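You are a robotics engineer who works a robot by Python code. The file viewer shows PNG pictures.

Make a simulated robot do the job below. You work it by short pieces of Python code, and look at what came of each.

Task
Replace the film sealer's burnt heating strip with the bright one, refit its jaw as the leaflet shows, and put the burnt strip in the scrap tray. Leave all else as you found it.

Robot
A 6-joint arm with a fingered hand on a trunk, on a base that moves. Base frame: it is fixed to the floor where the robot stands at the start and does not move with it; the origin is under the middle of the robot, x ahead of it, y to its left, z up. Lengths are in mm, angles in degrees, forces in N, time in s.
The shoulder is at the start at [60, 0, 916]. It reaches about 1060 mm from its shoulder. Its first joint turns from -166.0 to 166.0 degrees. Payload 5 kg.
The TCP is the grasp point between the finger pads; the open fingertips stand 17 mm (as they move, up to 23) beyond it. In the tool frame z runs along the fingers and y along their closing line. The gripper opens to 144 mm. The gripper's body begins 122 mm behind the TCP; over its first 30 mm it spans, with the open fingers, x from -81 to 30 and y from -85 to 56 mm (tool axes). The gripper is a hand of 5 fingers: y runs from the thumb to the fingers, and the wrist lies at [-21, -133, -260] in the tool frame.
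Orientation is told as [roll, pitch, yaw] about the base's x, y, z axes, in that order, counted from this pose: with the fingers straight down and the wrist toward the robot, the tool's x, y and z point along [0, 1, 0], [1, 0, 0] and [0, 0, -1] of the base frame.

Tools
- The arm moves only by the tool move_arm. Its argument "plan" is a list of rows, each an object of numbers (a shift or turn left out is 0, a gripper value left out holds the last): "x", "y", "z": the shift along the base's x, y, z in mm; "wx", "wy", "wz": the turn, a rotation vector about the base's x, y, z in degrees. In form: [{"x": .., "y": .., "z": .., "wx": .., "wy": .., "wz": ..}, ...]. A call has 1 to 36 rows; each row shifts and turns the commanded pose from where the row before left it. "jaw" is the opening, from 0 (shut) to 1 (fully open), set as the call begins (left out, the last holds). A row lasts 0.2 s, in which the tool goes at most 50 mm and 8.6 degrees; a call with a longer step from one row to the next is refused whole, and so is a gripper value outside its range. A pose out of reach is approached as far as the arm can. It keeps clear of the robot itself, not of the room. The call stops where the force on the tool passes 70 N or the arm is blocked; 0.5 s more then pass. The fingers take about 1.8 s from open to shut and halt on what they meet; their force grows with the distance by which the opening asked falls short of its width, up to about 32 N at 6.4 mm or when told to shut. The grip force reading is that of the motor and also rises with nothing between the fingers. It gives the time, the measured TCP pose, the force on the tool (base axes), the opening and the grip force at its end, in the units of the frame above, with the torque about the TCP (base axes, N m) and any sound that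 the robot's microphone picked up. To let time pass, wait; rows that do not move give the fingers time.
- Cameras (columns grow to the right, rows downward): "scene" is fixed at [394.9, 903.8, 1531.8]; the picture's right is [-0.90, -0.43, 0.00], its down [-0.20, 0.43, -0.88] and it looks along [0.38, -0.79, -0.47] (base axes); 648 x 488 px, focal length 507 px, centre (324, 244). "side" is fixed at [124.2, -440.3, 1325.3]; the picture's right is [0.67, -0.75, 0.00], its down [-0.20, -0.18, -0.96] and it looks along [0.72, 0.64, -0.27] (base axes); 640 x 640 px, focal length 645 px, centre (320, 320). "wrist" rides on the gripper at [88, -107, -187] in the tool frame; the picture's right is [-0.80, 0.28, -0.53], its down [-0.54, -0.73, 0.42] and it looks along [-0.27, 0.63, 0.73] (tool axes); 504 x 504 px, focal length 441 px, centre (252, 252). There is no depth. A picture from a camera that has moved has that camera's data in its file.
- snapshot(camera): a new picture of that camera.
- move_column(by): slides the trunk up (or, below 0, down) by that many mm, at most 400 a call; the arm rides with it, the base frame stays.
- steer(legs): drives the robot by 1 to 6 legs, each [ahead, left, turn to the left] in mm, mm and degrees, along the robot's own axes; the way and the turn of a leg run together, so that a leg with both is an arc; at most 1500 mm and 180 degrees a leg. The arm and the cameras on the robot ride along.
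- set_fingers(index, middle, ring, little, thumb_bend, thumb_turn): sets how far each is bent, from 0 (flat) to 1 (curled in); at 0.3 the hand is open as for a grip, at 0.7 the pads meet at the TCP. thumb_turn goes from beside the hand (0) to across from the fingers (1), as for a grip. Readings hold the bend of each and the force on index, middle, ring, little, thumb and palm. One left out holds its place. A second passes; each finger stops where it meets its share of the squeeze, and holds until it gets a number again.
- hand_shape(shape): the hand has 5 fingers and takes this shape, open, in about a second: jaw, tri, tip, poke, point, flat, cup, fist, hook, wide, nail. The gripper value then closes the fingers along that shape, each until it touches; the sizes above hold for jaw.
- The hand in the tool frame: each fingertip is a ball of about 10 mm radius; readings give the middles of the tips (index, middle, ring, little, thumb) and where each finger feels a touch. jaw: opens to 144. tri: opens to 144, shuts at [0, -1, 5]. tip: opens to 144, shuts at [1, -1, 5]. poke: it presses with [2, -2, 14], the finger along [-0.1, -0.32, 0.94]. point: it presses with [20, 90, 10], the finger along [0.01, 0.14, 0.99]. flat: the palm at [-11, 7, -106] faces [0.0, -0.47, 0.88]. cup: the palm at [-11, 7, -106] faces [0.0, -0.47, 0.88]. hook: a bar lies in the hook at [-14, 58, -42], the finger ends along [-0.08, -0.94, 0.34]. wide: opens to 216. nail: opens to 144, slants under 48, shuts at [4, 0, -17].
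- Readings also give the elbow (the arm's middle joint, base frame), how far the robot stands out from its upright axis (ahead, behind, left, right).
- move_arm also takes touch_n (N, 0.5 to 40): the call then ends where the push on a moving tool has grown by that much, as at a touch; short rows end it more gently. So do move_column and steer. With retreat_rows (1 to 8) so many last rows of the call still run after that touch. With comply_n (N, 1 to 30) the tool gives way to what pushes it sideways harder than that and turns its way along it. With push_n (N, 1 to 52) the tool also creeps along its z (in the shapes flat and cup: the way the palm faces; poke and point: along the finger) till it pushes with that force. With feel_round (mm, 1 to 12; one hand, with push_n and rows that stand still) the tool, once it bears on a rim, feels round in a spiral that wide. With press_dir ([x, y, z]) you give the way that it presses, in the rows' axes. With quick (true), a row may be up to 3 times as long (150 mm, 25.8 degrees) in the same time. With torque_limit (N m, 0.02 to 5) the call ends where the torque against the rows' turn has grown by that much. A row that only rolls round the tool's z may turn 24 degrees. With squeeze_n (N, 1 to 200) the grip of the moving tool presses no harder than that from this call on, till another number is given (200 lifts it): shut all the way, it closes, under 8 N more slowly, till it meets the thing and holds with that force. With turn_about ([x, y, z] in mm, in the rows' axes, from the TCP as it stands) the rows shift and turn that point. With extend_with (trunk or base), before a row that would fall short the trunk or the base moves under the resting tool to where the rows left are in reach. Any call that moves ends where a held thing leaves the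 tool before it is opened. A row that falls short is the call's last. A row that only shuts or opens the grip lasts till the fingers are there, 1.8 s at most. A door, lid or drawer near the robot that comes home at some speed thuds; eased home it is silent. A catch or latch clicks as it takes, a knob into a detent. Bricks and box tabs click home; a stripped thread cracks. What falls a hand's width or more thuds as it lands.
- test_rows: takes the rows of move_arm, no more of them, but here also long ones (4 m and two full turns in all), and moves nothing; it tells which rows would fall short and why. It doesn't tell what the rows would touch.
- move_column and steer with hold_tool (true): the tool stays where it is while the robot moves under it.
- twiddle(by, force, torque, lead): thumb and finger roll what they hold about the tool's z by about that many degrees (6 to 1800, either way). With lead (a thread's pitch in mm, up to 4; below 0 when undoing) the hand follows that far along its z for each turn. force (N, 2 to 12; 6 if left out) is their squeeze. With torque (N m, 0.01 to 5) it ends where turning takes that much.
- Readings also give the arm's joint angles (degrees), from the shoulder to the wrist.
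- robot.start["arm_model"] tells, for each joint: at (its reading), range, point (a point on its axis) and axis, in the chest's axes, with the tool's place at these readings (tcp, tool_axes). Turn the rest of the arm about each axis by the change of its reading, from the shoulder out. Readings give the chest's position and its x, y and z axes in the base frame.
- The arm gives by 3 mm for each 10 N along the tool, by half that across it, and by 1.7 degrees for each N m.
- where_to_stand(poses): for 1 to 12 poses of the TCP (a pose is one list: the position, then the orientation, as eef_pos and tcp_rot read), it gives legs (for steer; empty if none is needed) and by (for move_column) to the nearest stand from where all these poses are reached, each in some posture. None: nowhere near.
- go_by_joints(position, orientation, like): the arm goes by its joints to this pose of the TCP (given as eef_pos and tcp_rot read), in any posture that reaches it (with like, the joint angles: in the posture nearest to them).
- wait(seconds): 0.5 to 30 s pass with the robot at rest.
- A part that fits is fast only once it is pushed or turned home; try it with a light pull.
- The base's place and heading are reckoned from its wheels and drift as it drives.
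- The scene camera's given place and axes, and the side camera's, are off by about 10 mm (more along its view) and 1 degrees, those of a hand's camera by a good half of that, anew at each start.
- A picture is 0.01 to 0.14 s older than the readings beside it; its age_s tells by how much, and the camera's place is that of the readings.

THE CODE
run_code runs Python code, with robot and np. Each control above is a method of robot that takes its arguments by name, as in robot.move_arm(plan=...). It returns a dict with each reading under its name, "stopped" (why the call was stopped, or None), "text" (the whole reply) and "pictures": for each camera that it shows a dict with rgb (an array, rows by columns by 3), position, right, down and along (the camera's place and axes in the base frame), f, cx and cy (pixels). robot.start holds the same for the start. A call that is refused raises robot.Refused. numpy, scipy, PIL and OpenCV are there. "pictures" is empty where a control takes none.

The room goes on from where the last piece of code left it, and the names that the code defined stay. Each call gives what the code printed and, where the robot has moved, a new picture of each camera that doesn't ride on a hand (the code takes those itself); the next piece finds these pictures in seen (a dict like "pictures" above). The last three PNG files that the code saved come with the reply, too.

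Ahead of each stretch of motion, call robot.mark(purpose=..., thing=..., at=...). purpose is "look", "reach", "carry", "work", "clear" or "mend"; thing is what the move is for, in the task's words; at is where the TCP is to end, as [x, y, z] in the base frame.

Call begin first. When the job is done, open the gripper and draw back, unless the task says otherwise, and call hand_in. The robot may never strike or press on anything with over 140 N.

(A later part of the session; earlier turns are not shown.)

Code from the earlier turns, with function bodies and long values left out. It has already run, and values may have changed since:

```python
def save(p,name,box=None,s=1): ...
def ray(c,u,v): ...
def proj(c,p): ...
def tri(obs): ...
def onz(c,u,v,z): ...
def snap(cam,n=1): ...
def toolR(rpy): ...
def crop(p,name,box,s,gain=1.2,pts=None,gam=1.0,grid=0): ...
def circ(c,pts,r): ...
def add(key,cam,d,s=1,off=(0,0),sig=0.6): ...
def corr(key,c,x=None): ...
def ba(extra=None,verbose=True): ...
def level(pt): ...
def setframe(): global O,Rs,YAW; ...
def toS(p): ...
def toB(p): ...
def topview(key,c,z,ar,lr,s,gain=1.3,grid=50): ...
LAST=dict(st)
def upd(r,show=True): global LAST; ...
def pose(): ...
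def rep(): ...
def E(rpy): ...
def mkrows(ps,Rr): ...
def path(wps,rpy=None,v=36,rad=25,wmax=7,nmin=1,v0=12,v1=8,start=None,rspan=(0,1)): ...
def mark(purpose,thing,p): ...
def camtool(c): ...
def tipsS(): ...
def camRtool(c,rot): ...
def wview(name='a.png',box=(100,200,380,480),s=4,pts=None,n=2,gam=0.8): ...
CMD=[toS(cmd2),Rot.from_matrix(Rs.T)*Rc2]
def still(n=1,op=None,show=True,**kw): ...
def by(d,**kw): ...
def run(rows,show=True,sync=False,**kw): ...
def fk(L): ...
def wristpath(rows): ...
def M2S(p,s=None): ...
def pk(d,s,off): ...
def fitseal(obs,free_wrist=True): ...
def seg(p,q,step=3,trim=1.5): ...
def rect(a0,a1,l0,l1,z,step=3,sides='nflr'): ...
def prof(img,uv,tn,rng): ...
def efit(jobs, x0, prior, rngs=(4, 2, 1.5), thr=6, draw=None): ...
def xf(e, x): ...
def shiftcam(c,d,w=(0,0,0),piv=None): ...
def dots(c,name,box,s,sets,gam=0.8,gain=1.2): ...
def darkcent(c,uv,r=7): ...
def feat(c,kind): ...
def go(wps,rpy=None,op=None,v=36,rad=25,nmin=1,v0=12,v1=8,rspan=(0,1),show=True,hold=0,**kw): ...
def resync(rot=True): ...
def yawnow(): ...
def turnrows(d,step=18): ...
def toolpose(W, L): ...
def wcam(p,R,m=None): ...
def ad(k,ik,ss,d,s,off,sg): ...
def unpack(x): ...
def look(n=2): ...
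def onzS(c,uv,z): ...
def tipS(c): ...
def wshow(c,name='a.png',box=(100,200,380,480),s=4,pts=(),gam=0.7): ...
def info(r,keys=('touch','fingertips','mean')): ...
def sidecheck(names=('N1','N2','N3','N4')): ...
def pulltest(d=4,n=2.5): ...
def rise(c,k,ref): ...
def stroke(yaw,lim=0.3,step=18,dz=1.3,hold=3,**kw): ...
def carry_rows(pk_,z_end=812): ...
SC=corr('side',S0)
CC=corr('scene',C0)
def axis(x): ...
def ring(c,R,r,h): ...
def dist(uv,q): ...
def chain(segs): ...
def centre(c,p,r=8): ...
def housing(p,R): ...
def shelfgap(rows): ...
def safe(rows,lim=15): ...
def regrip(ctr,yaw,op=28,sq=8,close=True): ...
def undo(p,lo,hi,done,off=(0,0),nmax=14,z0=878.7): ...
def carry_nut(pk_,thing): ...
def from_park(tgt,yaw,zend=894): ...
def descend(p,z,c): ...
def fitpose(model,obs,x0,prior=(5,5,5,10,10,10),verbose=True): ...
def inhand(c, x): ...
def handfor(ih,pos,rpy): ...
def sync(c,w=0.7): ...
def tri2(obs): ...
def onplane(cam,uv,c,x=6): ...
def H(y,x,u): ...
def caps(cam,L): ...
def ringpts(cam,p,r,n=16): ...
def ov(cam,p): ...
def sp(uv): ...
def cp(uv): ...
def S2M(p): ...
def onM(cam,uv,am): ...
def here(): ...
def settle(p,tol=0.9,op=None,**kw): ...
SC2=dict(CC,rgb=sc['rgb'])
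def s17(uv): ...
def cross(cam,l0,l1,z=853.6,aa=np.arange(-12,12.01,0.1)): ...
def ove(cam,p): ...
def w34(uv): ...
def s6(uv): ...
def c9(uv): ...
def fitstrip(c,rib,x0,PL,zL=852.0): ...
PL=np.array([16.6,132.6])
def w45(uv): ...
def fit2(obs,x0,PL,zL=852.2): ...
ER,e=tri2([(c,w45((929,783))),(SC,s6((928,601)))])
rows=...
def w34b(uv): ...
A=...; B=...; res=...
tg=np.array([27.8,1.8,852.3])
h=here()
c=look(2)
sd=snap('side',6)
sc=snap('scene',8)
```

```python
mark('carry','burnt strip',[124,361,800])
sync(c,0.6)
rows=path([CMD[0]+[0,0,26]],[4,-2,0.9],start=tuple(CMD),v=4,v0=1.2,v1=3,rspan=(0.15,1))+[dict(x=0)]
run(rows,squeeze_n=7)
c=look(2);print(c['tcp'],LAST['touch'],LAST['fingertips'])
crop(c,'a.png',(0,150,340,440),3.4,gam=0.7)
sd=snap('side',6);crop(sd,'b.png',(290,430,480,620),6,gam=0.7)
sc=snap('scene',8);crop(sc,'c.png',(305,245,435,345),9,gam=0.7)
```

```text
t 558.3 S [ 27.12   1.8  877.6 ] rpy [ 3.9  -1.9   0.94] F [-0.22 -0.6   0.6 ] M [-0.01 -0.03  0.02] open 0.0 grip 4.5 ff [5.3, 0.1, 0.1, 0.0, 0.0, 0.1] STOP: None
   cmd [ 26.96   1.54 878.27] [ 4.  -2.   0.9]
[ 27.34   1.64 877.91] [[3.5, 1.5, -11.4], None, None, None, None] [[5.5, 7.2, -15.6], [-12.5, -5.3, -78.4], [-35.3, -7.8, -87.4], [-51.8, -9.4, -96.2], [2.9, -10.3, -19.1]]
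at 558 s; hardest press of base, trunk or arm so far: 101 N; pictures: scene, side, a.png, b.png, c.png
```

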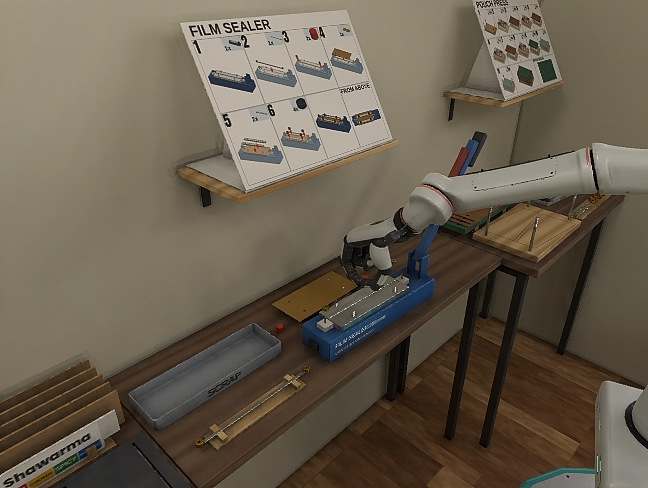

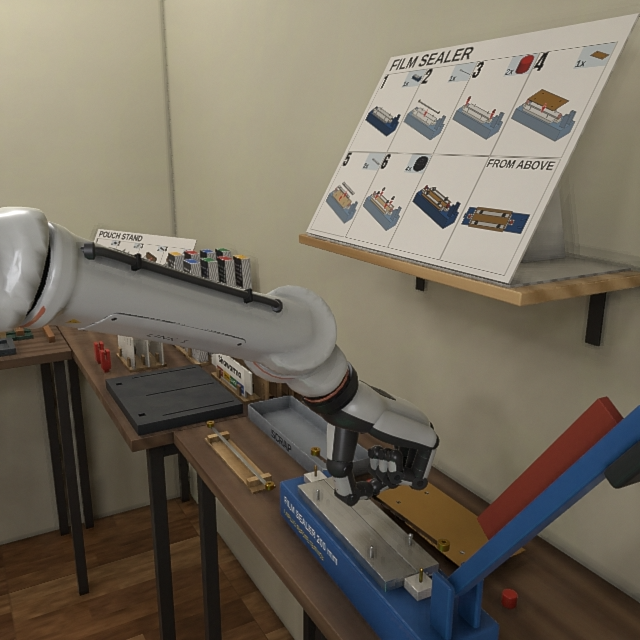

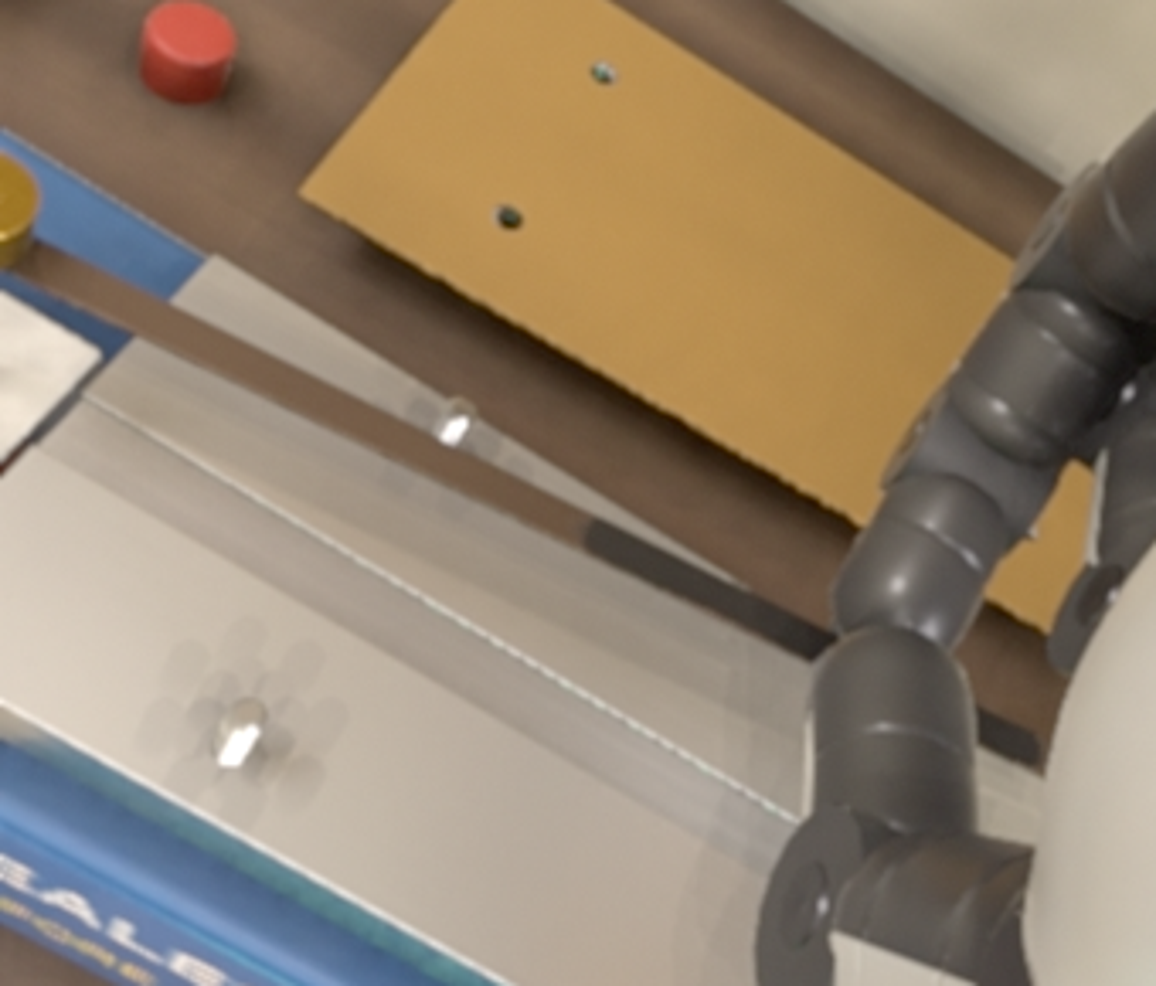

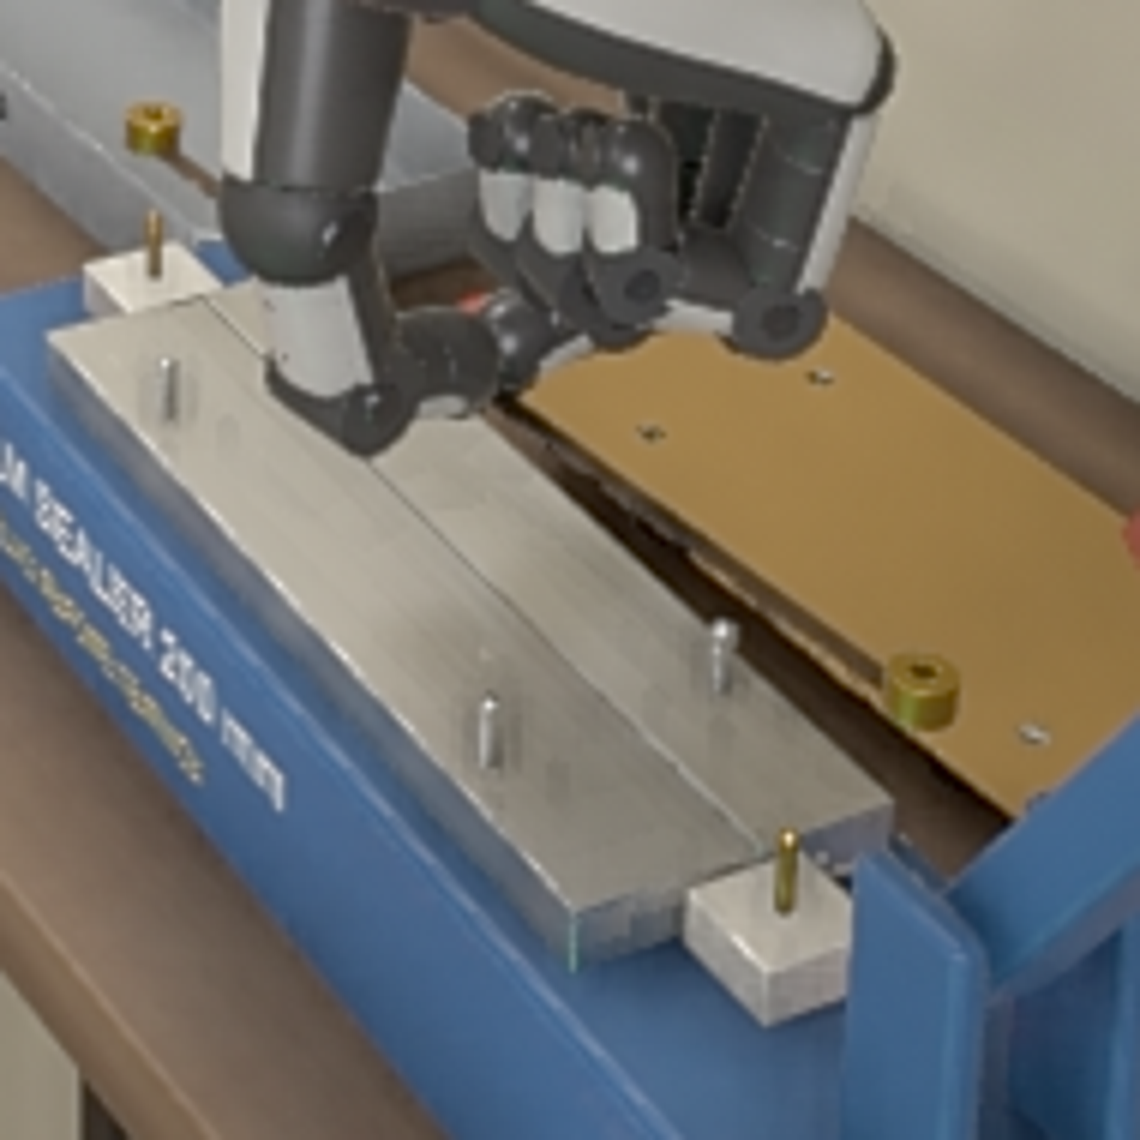

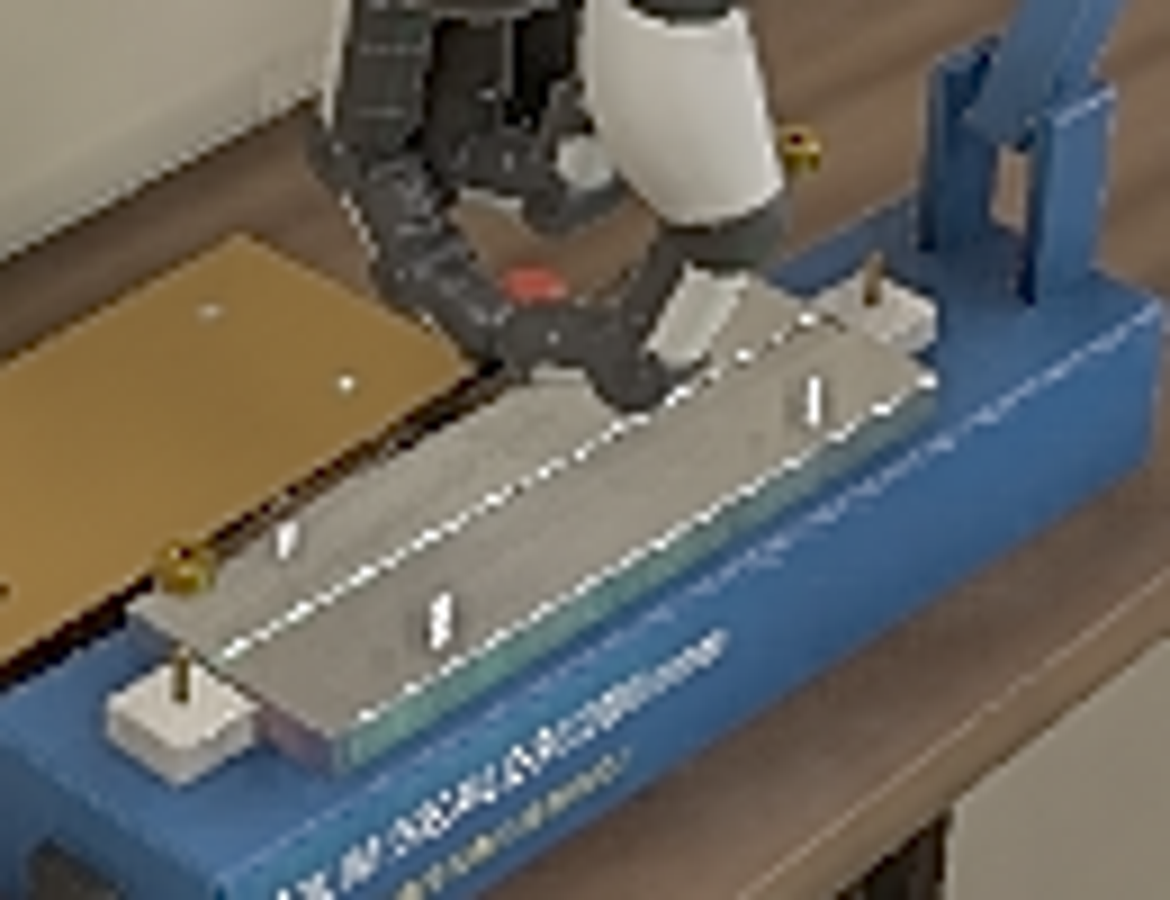

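```python
def s6b(uv): return np.array(uv)/6+[290,430]
def c9b(uv): return np.array(uv)/9+[305,245]
EL,e1=tri2([(SC,s6b((153,117))),(CC,c9b((183,556)))]);ER,e2=tri2([(SC,s6b((924,671))),(CC,c9b((800,135)))])
print(EL,e1,ER,e2,np.linalg.norm(EL-ER));mid=(EL+ER)/2-[0,0,7.3];d=EL-ER
xs=np.r_[mid,np.degrees(np.arcsin(d[2]/np.linalg.norm(d))),0,np.degrees(np.arctan2(-d[0],d[1]))]
ih=inhand(c,xs);print(xs,ih[0],ih[1].as_euler('xyz',degrees=True))
crop(SC2,'a.png',(120,315,290,440),7,gam=0.7,pts=[proj(CC,toB(p)) for p in [(76,209,809),(172,209,809),(76,513,809),(172,513,809)]])
def test(p,rpy):
    rows=path([p],rpy,start=tuple(CMD),v=1000,v0=1000,v1=1000,wmax=100)
    r=robot.test_rows(plan=rows);return r['text'] if isinstance(r,dict) else r
for p,rpy in [([135,355,795],[4,-2,-3]),([135,355,795],[4,-8,-3]),([135,355,795],[8,-6,3]),([125,352,795],[10,-5,5]),([140,355,795],[4,-14,0])]:
    print(p,rpy,test(np.array(p,float),rpy))
```

```text
[ 16.78 132.46 894.74] 0.2090823698261488 [  32.83 -127.79  893.48] 0.0834711162862618 260.75331853076096
[ 24.81   2.34 886.81   0.28   0.     3.53] [-2.22  1.35  8.9 ] [-3.57  2.06  2.55]
[135, 355, 795] [4, -2, -3] would fall short: row 1 (row 1: the arm is stretched; short by 51.0 mm and 0.0 degrees; no clear posture reaches the last pose from here; it does with the base 100.0 mm ahead and 0.0 to the left and the trunk moved by 150.0; it does with the tool turned by [12.0, -28.0, -1.0] degrees about the base axes; with extend_with the robot looks for a place from which the rows are in reach)
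fingertips at the last pose, as now bent (base frame): [[949.0, 292.0, 811.0], [928.0, 277.0, 871.0], [916.0, 257.0, 880.0], [909.0, 241.0, 886.0], [933.0, 296.0, 813.0]]
[135, 355, 795] [4, -8, -3] would fall short: row 1 (row 1: the arm is stretched; short by 23.0 mm and 0.0 degrees; no clear posture reaches the last pose from here; it does with the base 100.0 mm ahead and 0.0 to the left; it does with the tool turned by [28.0, -11.0, 4.0] degrees about the base axes; with extend_with the robot looks for a place from which the rows are in reach)
fingertips at the last pose, as now bent (base frame): [[948.0, 292.0, 812.0], [921.0, 280.0, 870.0], [908.0, 260.0, 878.0], [900.0, 244.0, 885.0], [931.0, 297.0, 812.0]]
[135, 355, 795] [8, -6, 3] would fall short: row 1 (row 1: the arm is stretched; short by 8.0 mm and 0.0 degrees; the last pose is in reach with the trunk moved by 50.0 mm; with extend_with the robot looks for a place from which the rows are in reach)
fingertips at the last pose, as now bent (base frame): [[948.0, 292.0, 812.0], [923.0, 272.0, 869.0], [913.0, 250.0, 876.0], [907.0, 233.0, 881.0], [931.0, 294.0, 813.0]]
[125, 352, 795] [10, -5, 5] every row is in reach
fingertips at the last pose, as now bent (base frame): [[937.0, 292.0, 812.0], [914.0, 269.0, 869.0], [905.0, 246.0, 874.0], [899.0, 229.0, 879.0], [920.0, 293.0, 813.0]]
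[140, 355, 795] [4, -14, 0] every row is in reach
fingertips at the last pose, as now bent (base frame): [[951.0, 292.0, 812.0], [919.0, 280.0, 868.0], [907.0, 259.0, 875.0], [898.0, 243.0, 882.0], [934.0, 295.0, 811.0]]
at 558 s; hardest press of base, trunk or arm so far: 101 N; pictures: scene, side, a.png
```

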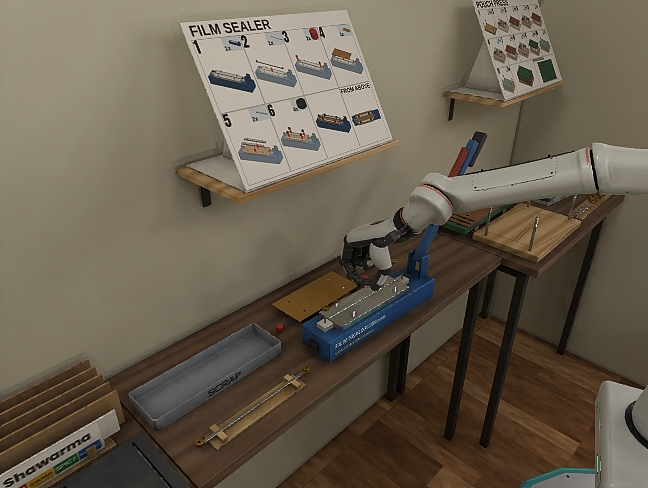

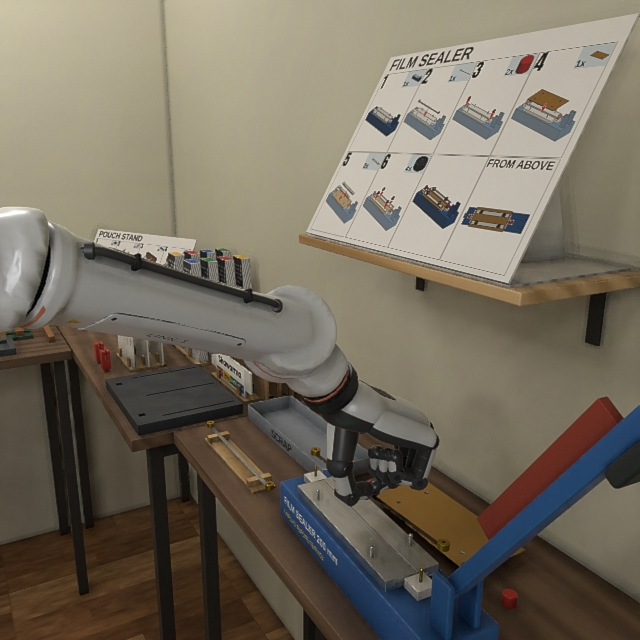

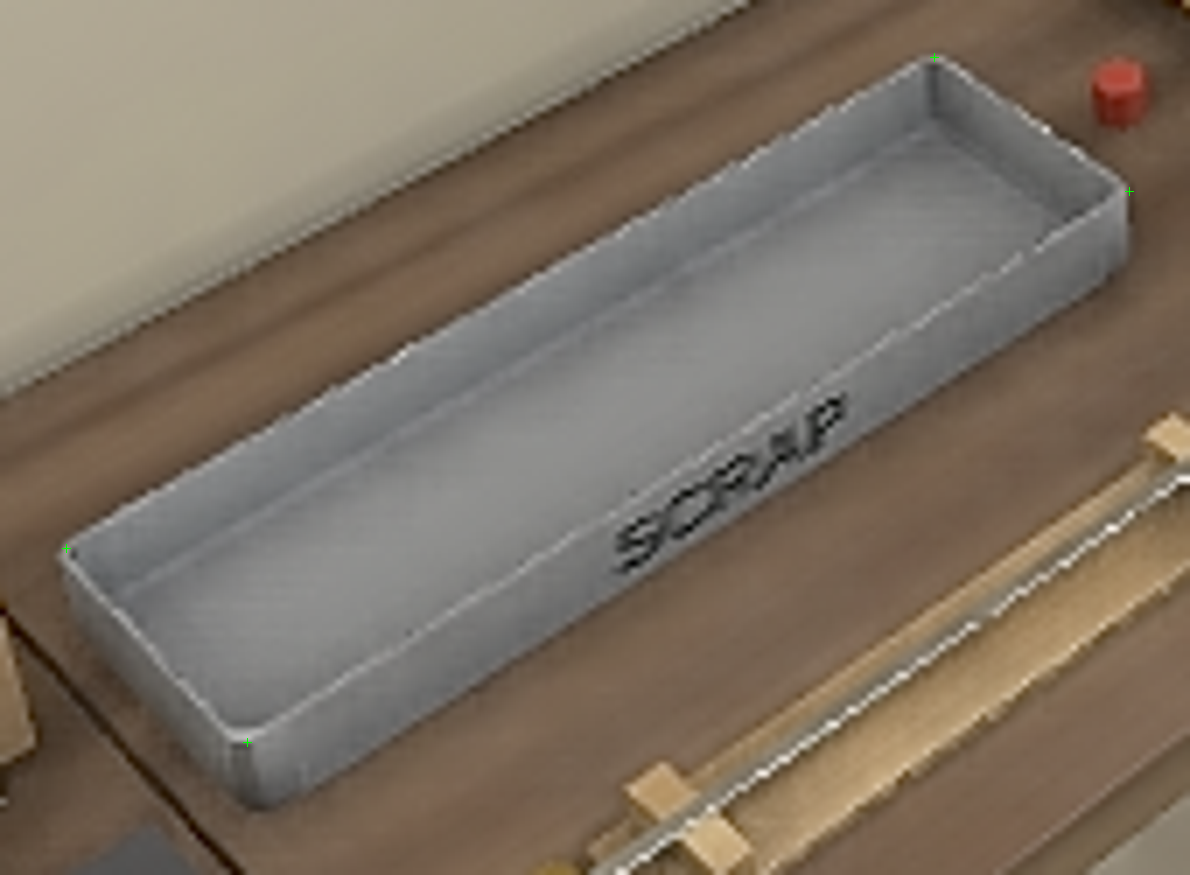

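```python
IH_OLD=ih
sync(c,0.6)
p,rpy=handfor(ih,[146,360,807],[1.5,-14,0]);print(p,rpy)
rows=chain([([[45,90,886],[110,250,868],[p[0]-3,p[1],835],p+[0,0,12]],rpy,dict(v=30,v0=6,v1=6,rad=30,rspan=(0.15,0.85)))])
print(len(rows),shelfgap(rows).min(),robot.test_rows(plan=rows+path([p],None,start=(p+[0,0,12],E(rpy))))['text'])
PT=p;RT=rpy
```

```text
[150.56 359.34 798.95] [  5.85 -15.81  -2.83]
18 102.88113187933433 would fall short: row 16 (row 16: the arm is stretched; short by 5.0 mm and 0.0 degrees; the last pose is in reach with the trunk moved by 50.0 mm; with extend_with the robot looks for a place from which the rows are in reach)
fingertips at the last pose, as now bent (base frame): [[961.0, 292.0, 816.0], [927.0, 281.0, 871.0], [913.0, 260.0, 877.0], [904.0, 245.0, 883.0], [945.0, 296.0, 814.0]]
at 558 s; hardest press of base, trunk or arm so far: 101 N; pictures: scene, side
```

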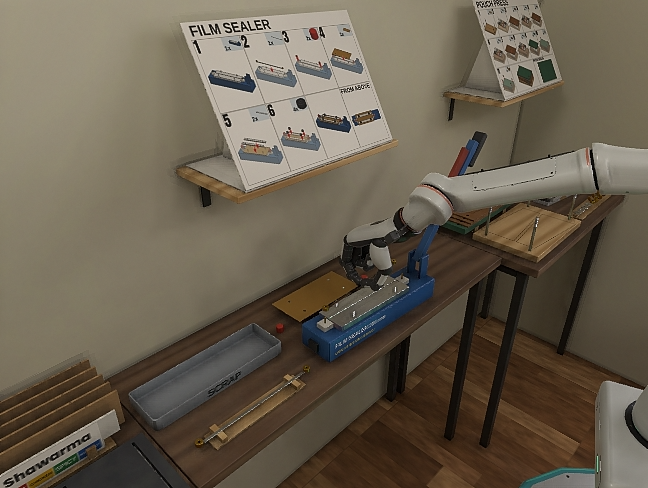

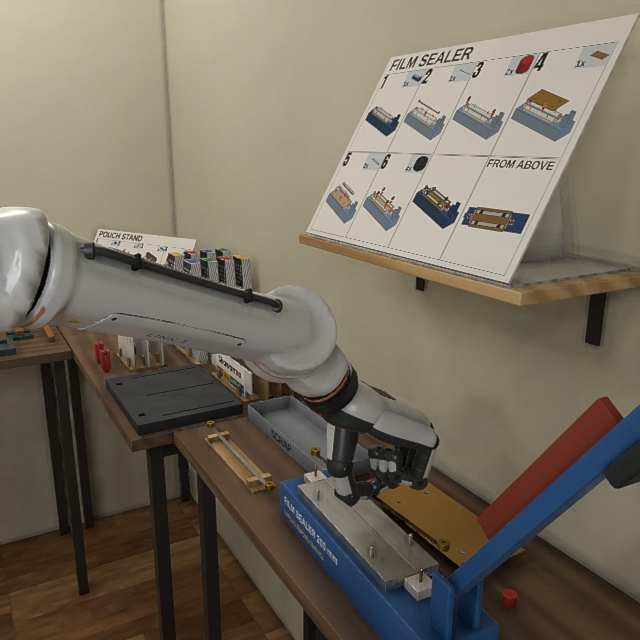

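```python
p,rpy=handfor(ih,[145.5,358,807],[4,-16.5,0.5]);print(p,rpy)
rows=chain([([[45,90,887],[108,250,868],[p[0]-5,p[1],830],p+[0,0,12]],rpy,dict(v=30,v0=6,v1=6,rad=30,rspan=(0.15,0.8)))])
t=robot.test_rows(plan=rows+path([p],None,start=(p+[0,0,12],E(rpy)))+path([p+[8,4,0]],None,start=(p,E(rpy))))['text'];print(t)
assert 'every row' in t
PT=p;RT=rpy
run(safe(rows),squeeze_n=7)
print(LAST['touch'],LAST['joint angles'] if 'joint angles' in LAST else '')
c=look(2);crop(c,'a.png',(0,100,404,504),2.5,gam=0.7)
sc=snap('scene',6);crop(sc,'b.png',(120,285,300,440),6.5,gam=0.7)
sd=snap('side',4);crop(sd,'c.png',(230,370,400,490),6.5,gam=0.7)
```

```text
[150.42 357.77 799.14] [  8.5  -18.18  -2.45]
every row is in reach
fingertips at the last pose, as now bent (base frame): [[968.0, 291.0, 817.0], [931.0, 278.0, 869.0], [918.0, 257.0, 874.0], [909.0, 241.0, 879.0], [952.0, 295.0, 814.0]]
t 563.1 S [150.94 358.06 812.7 ] rpy [  8.6  -18.3   -2.56] F [0.31 0.32 0.8 ] M [-0.06  0.03  0.03] open 0.0 grip 5.2 ff [5.1, 0.0, 0.0, 0.0, 0.1, 0.0] STOP: None
   cmd [150.42 357.77 811.14] [  8.5  -18.18  -2.45]
[[2.4, 0.8, -11.7], None, None, None, None] [-24.2, 64.2, 0.0, 34.1, -60.6, 49.9, 58.6]
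at 563 s; hardest press of base, trunk or arm so far: 101 N; pictures: scene, side, a.png, b.png, c.png
```

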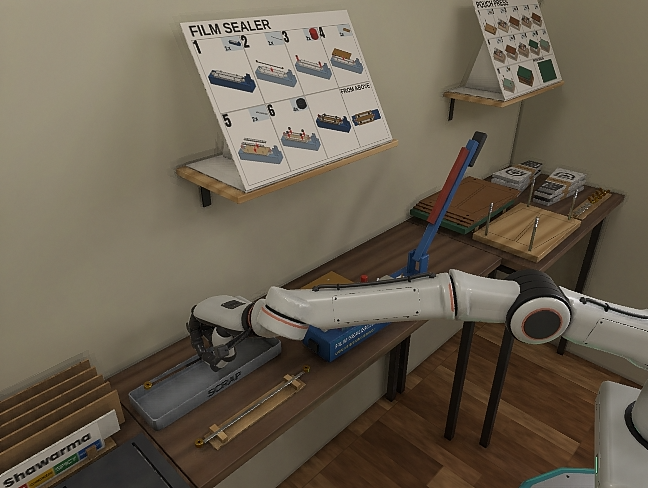

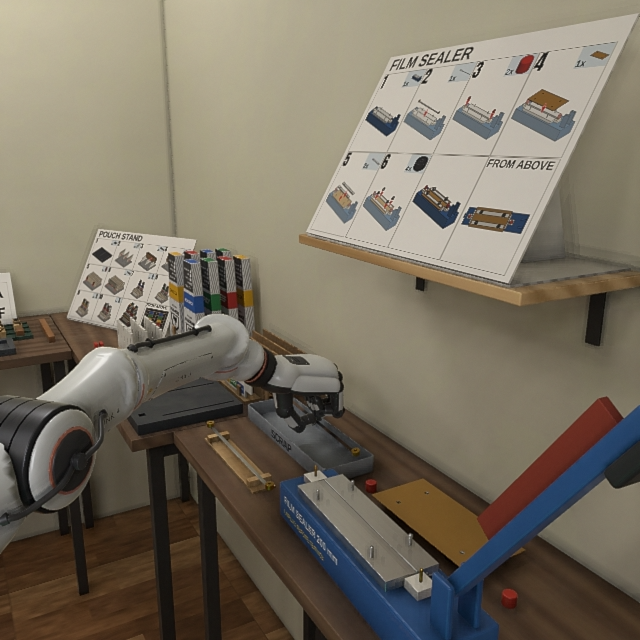

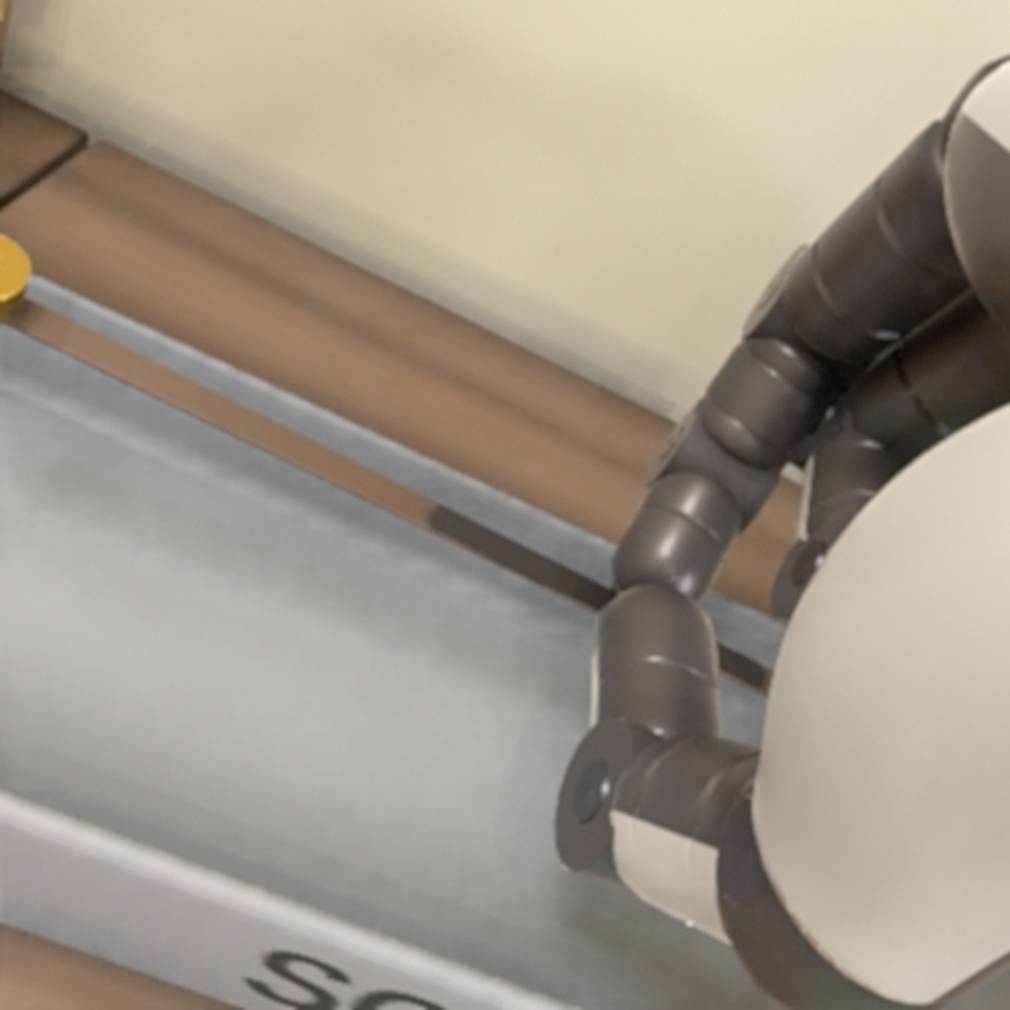

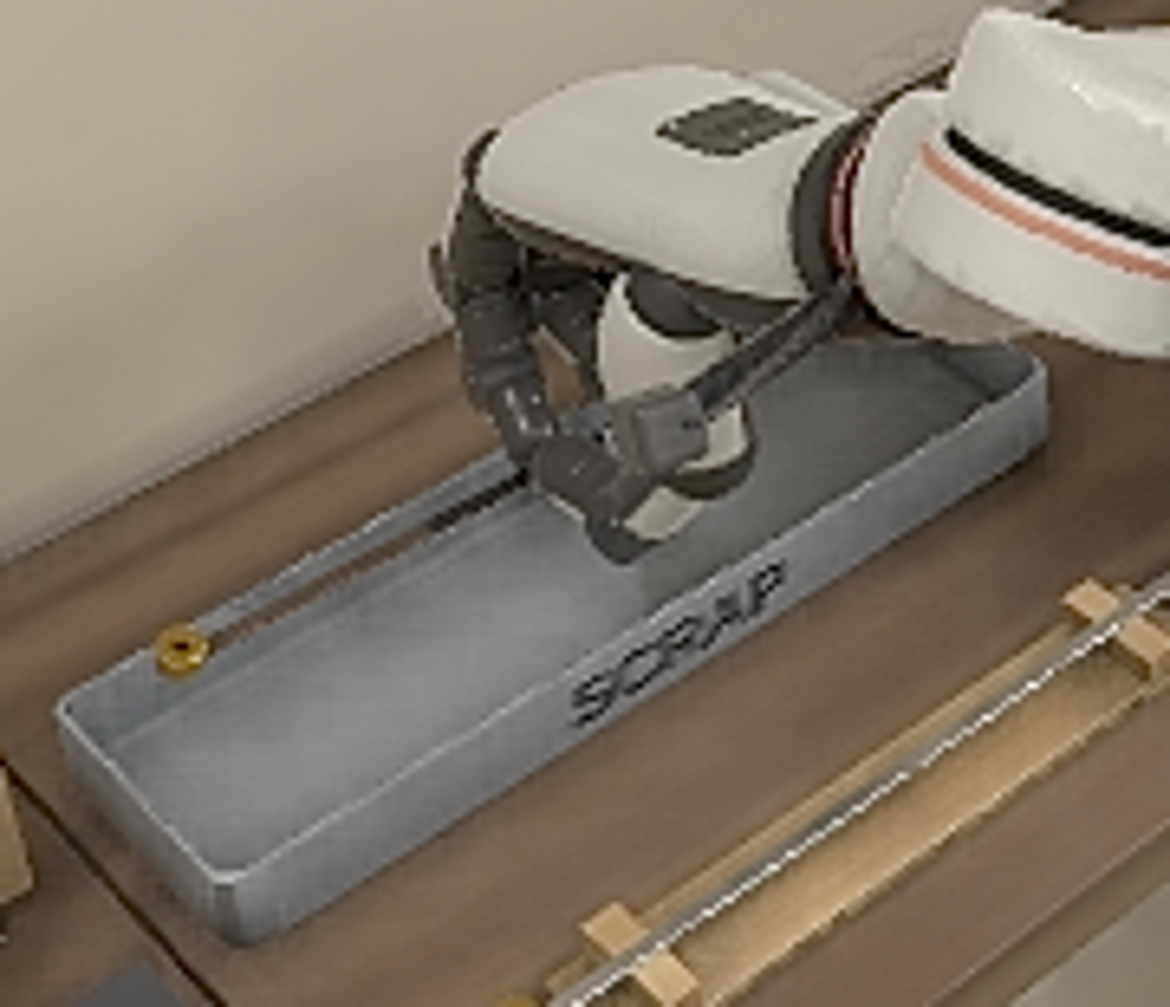

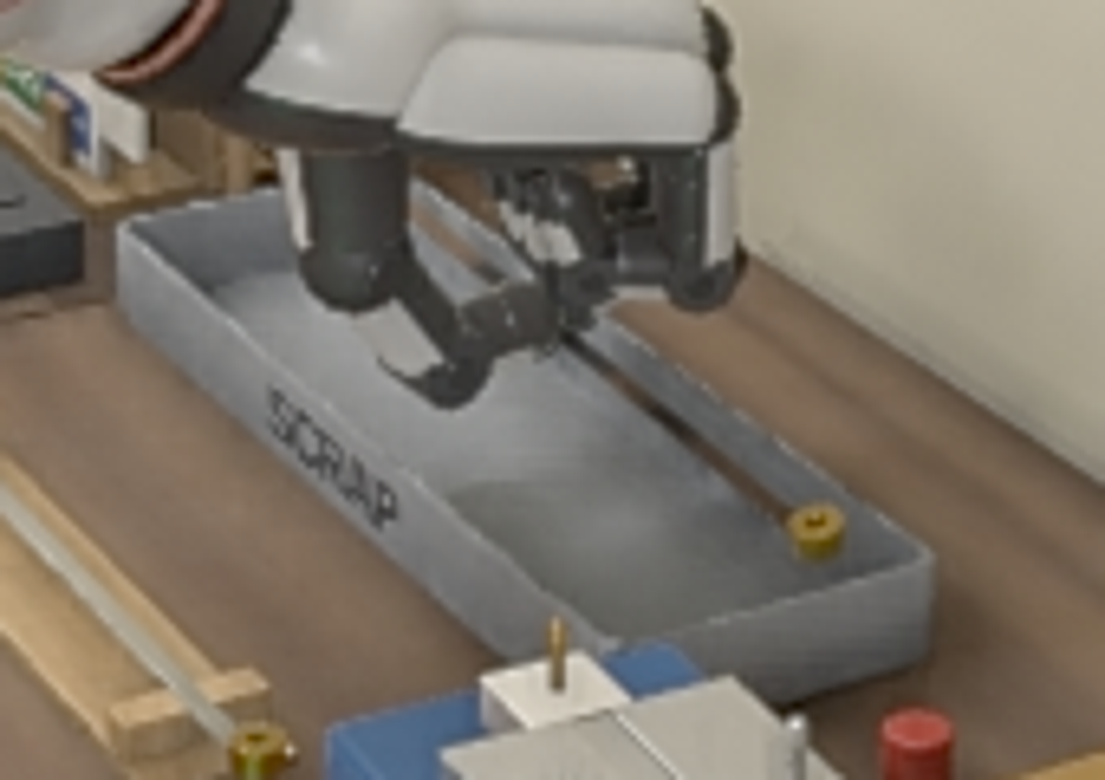

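```python
sync(c,0.6)
go([PT+[-1,0,-3]],None,v=4,v0=4,v1=2,touch_n=2.0,squeeze_n=7)
print(LAST['touch'])
sd=snap('side',4);crop(sd,'a.png',(230,370,400,490),6.5,gam=0.7)
mark('clear','burnt strip',PT+[-10,0,40])
still(2,op=9)
c=look(2);crop(c,'b.png',(0,100,404,504),2.5,gam=0.7)
sd=snap('side',4);crop(sd,'c.png',(230,370,400,490),6.5,gam=0.7)
```

```text
t 564.6 S [150.16 357.26 794.7 ] rpy [  8.6  -18.2   -2.56] F [ 0.15  0.48 -0.7 ] M [ 0.01  0.   -0.01] open 0.0 grip 5.0 ff [5.1, 0.0, 0.0, 0.1, 0.0, 0.0] STOP: None
   cmd [149.42 357.77 796.14] [  8.58 -18.28  -2.52]
[[2.4, 1.2, -10.4], None, None, None, None]
t 566.1 S [150.12 357.99 795.  ] rpy [  8.6  -18.3   -2.56] F [-0.85  0.03 -0.3 ] M [-0.01 -0.    0.01] open 9.8 grip 0.1 ff [0.0, 0.0, 0.0, 0.1, 0.1, 0.1] STOP: None
   cmd [149.42 357.77 796.14] [  8.58 -18.28  -2.52]
at 566 s; hardest press of base, trunk or arm so far: 101 N; pictures: scene, side, a.png, b.png, c.png
```

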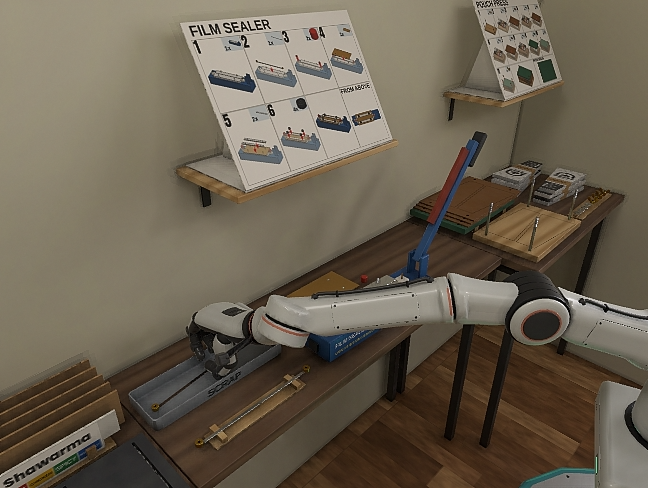

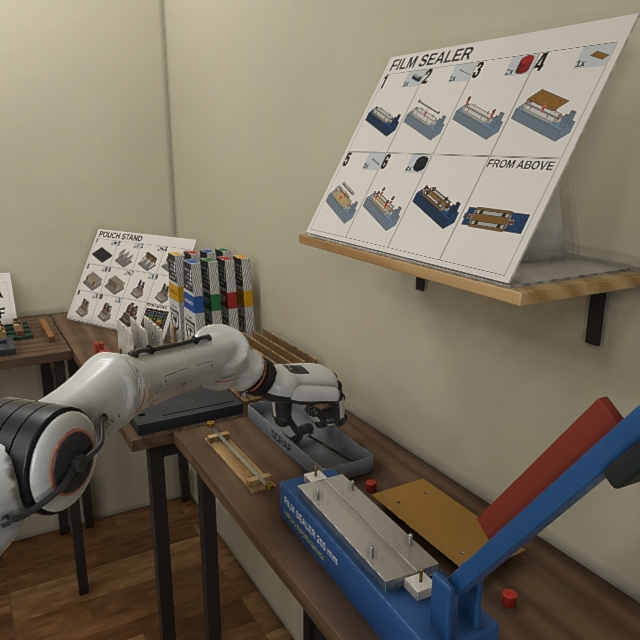

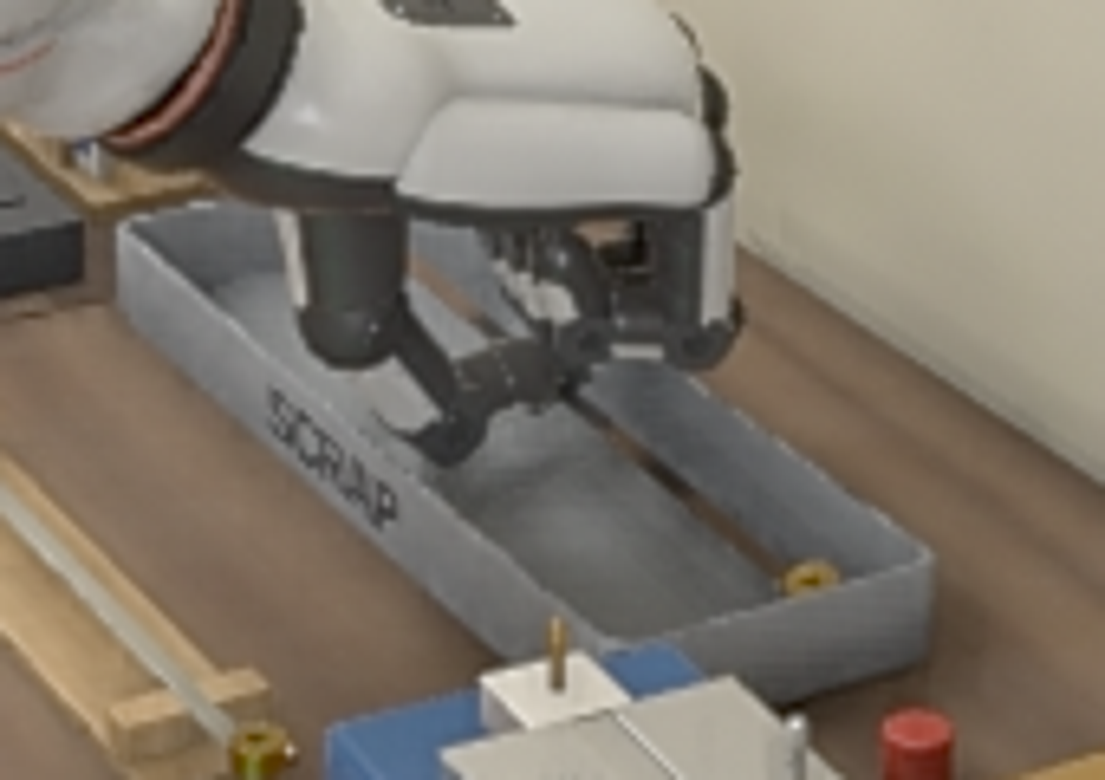

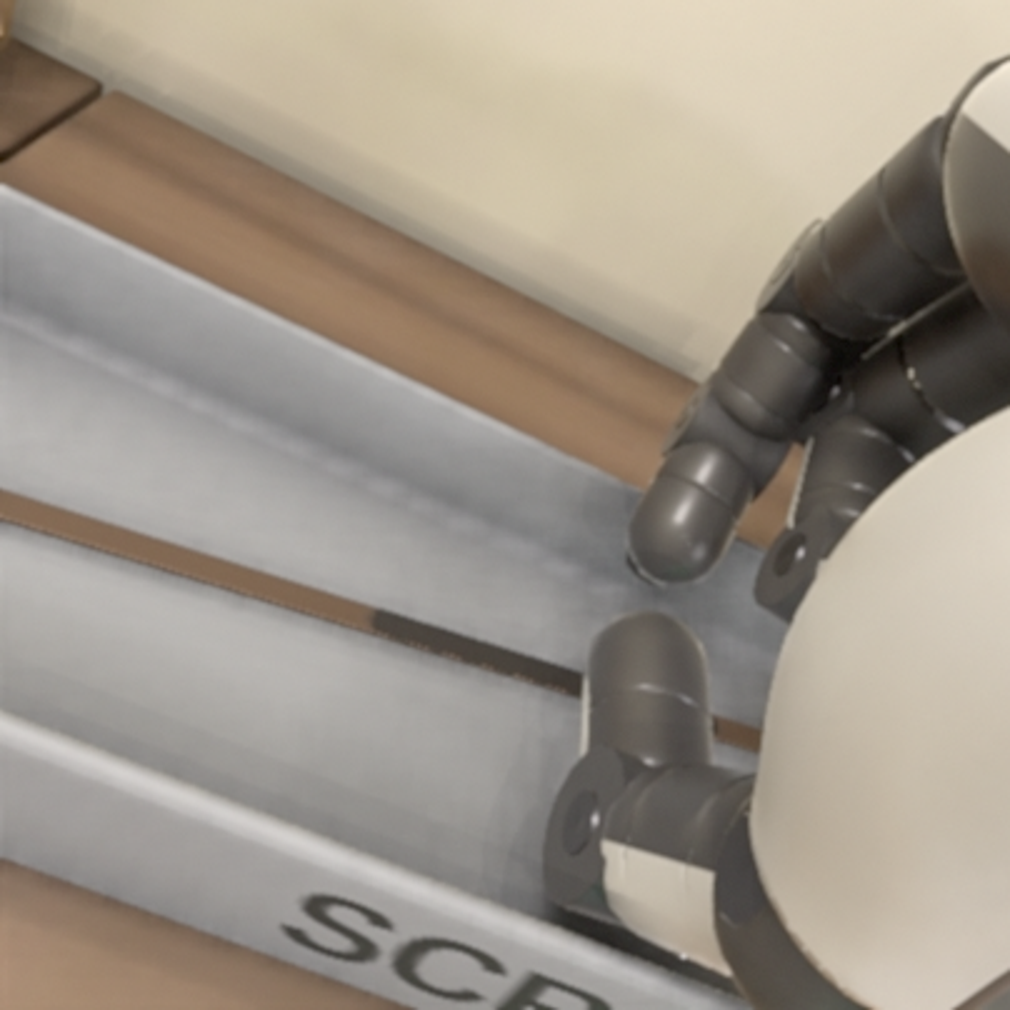

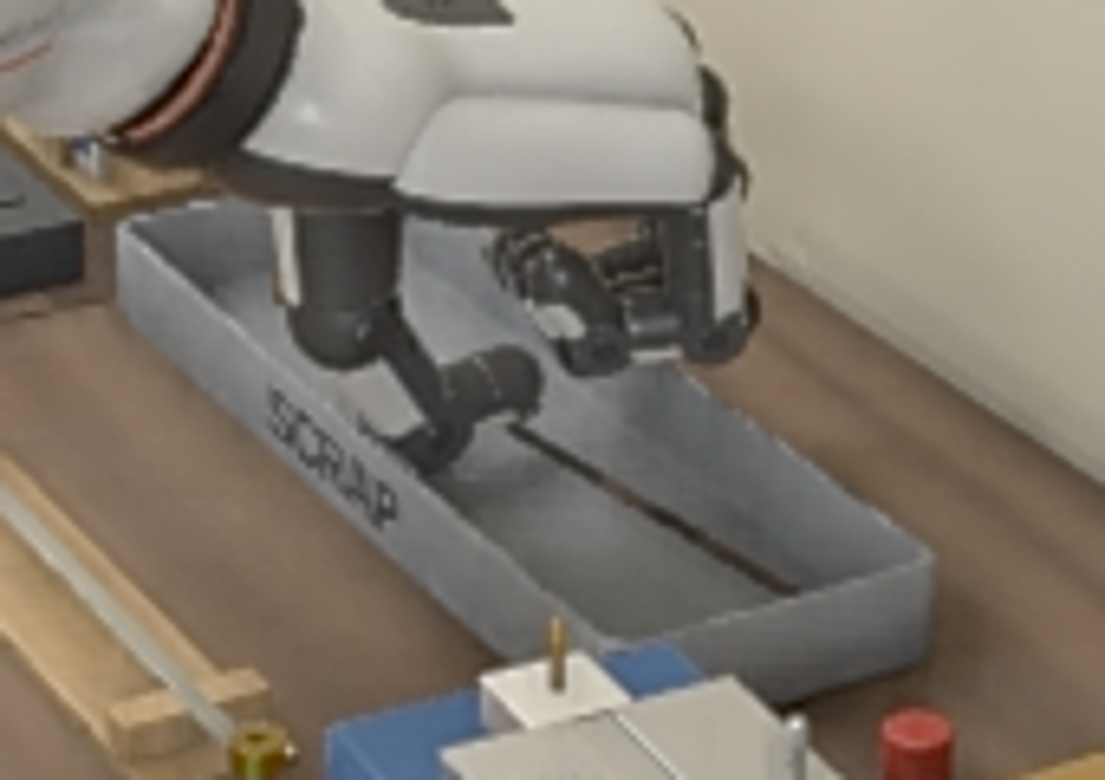

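```python
NL,e1=tri2([(SC,np.array((185,125))/12+[195,412]),(CC,np.array((127,754))/9+[185,358])])
NR,e2=tri2([(SC,np.array((897,858))/12+[195,412]),(CC,np.array((1094,86))/9+[185,358])])
print(NL,e1,NR,e2,np.linalg.norm(NL-NR));NM=(NL+NR)/2-[0,0,7.3];d=NL-NR;nyaw=np.degrees(np.arctan2(-d[0],d[1]));print(NM,nyaw)
sync(c,0.6)
tg=np.array([NM[0]+1.8,NM[1]-2.5,NM[2]-9.5]);RN=[2,-2,nyaw-2.7]
mark('reach','bright strip',tg)
rows=chain([([CMD[0]+[0,0,14]],None,dict(v=7,v0=4,v1=7)),([CMD[0]+[-3,0,42],[tg[0]+15,tg[1],836],tg+[0,0,20]],RN,dict(v=30,v0=12,v1=5,rad=22,rspan=(0.2,0.85)))])+[dict(x=0)]
t=robot.test_rows(plan=rows)['text'];print(len(rows),t[:200])
assert 'every row' in t
run(safe(rows),jaw=11/144)
c=look(3);print(c['tcp'],tipS(c)[[0,4]])
crop(c,'a.png',(0,170,340,440),3.4,gam=0.8,pts=[proj(c,toB(NM+np.array([d[0]/260*t_,t_,0])+[s_,0,0])) for t_ in (-20,20,50,80,110) for s_ in(-3,3)])
sd=snap('side',6);crop(sd,'b.png',(185,395,385,505),5.5,gam=0.7)
sc=snap('scene',8);crop(sc,'c.png',(120,315,330,460),5.5,gam=0.7)
```

```text
[-14.98 481.49 804.17] 0.05705137499222701 [-15.25 221.46 804.45] 0.2591303080275793 260.02976970552913
[-15.12 351.47 797.01] -0.06017311949536511
14 every row is in reach
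fingertips at the last pose, as now bent (base frame): [[814.0, 330.0, 824.0], [786.0, 322.0, 876.0], [773.0, 302.0, 887.0], [766.0, 286.0, 895.0], [785.0, 340.0, 825.0]]
t 569.5 S [-11.53 346.8  807.7 ] rpy [ 2.1  -1.9  -2.76] F [-0.79  0.15  0.8 ] M [ 0.   -0.01 -0.01] open 10.7 grip 0.0 ff [0.0, 0.0, 0.0, 0.1, 0.1, 0.0] STOP: None
   cmd [-13.32 348.97 807.51] [ 2.   -2.   -2.76]
[-12.29 347.5  807.62] [[  2.92 350.39 824.36]
 [-28.35 350.69 825.3 ]]
at 569 s; hardest press of base, trunk or arm so far: 101 N; pictures: scene, side, a.png, b.png, c.png
```

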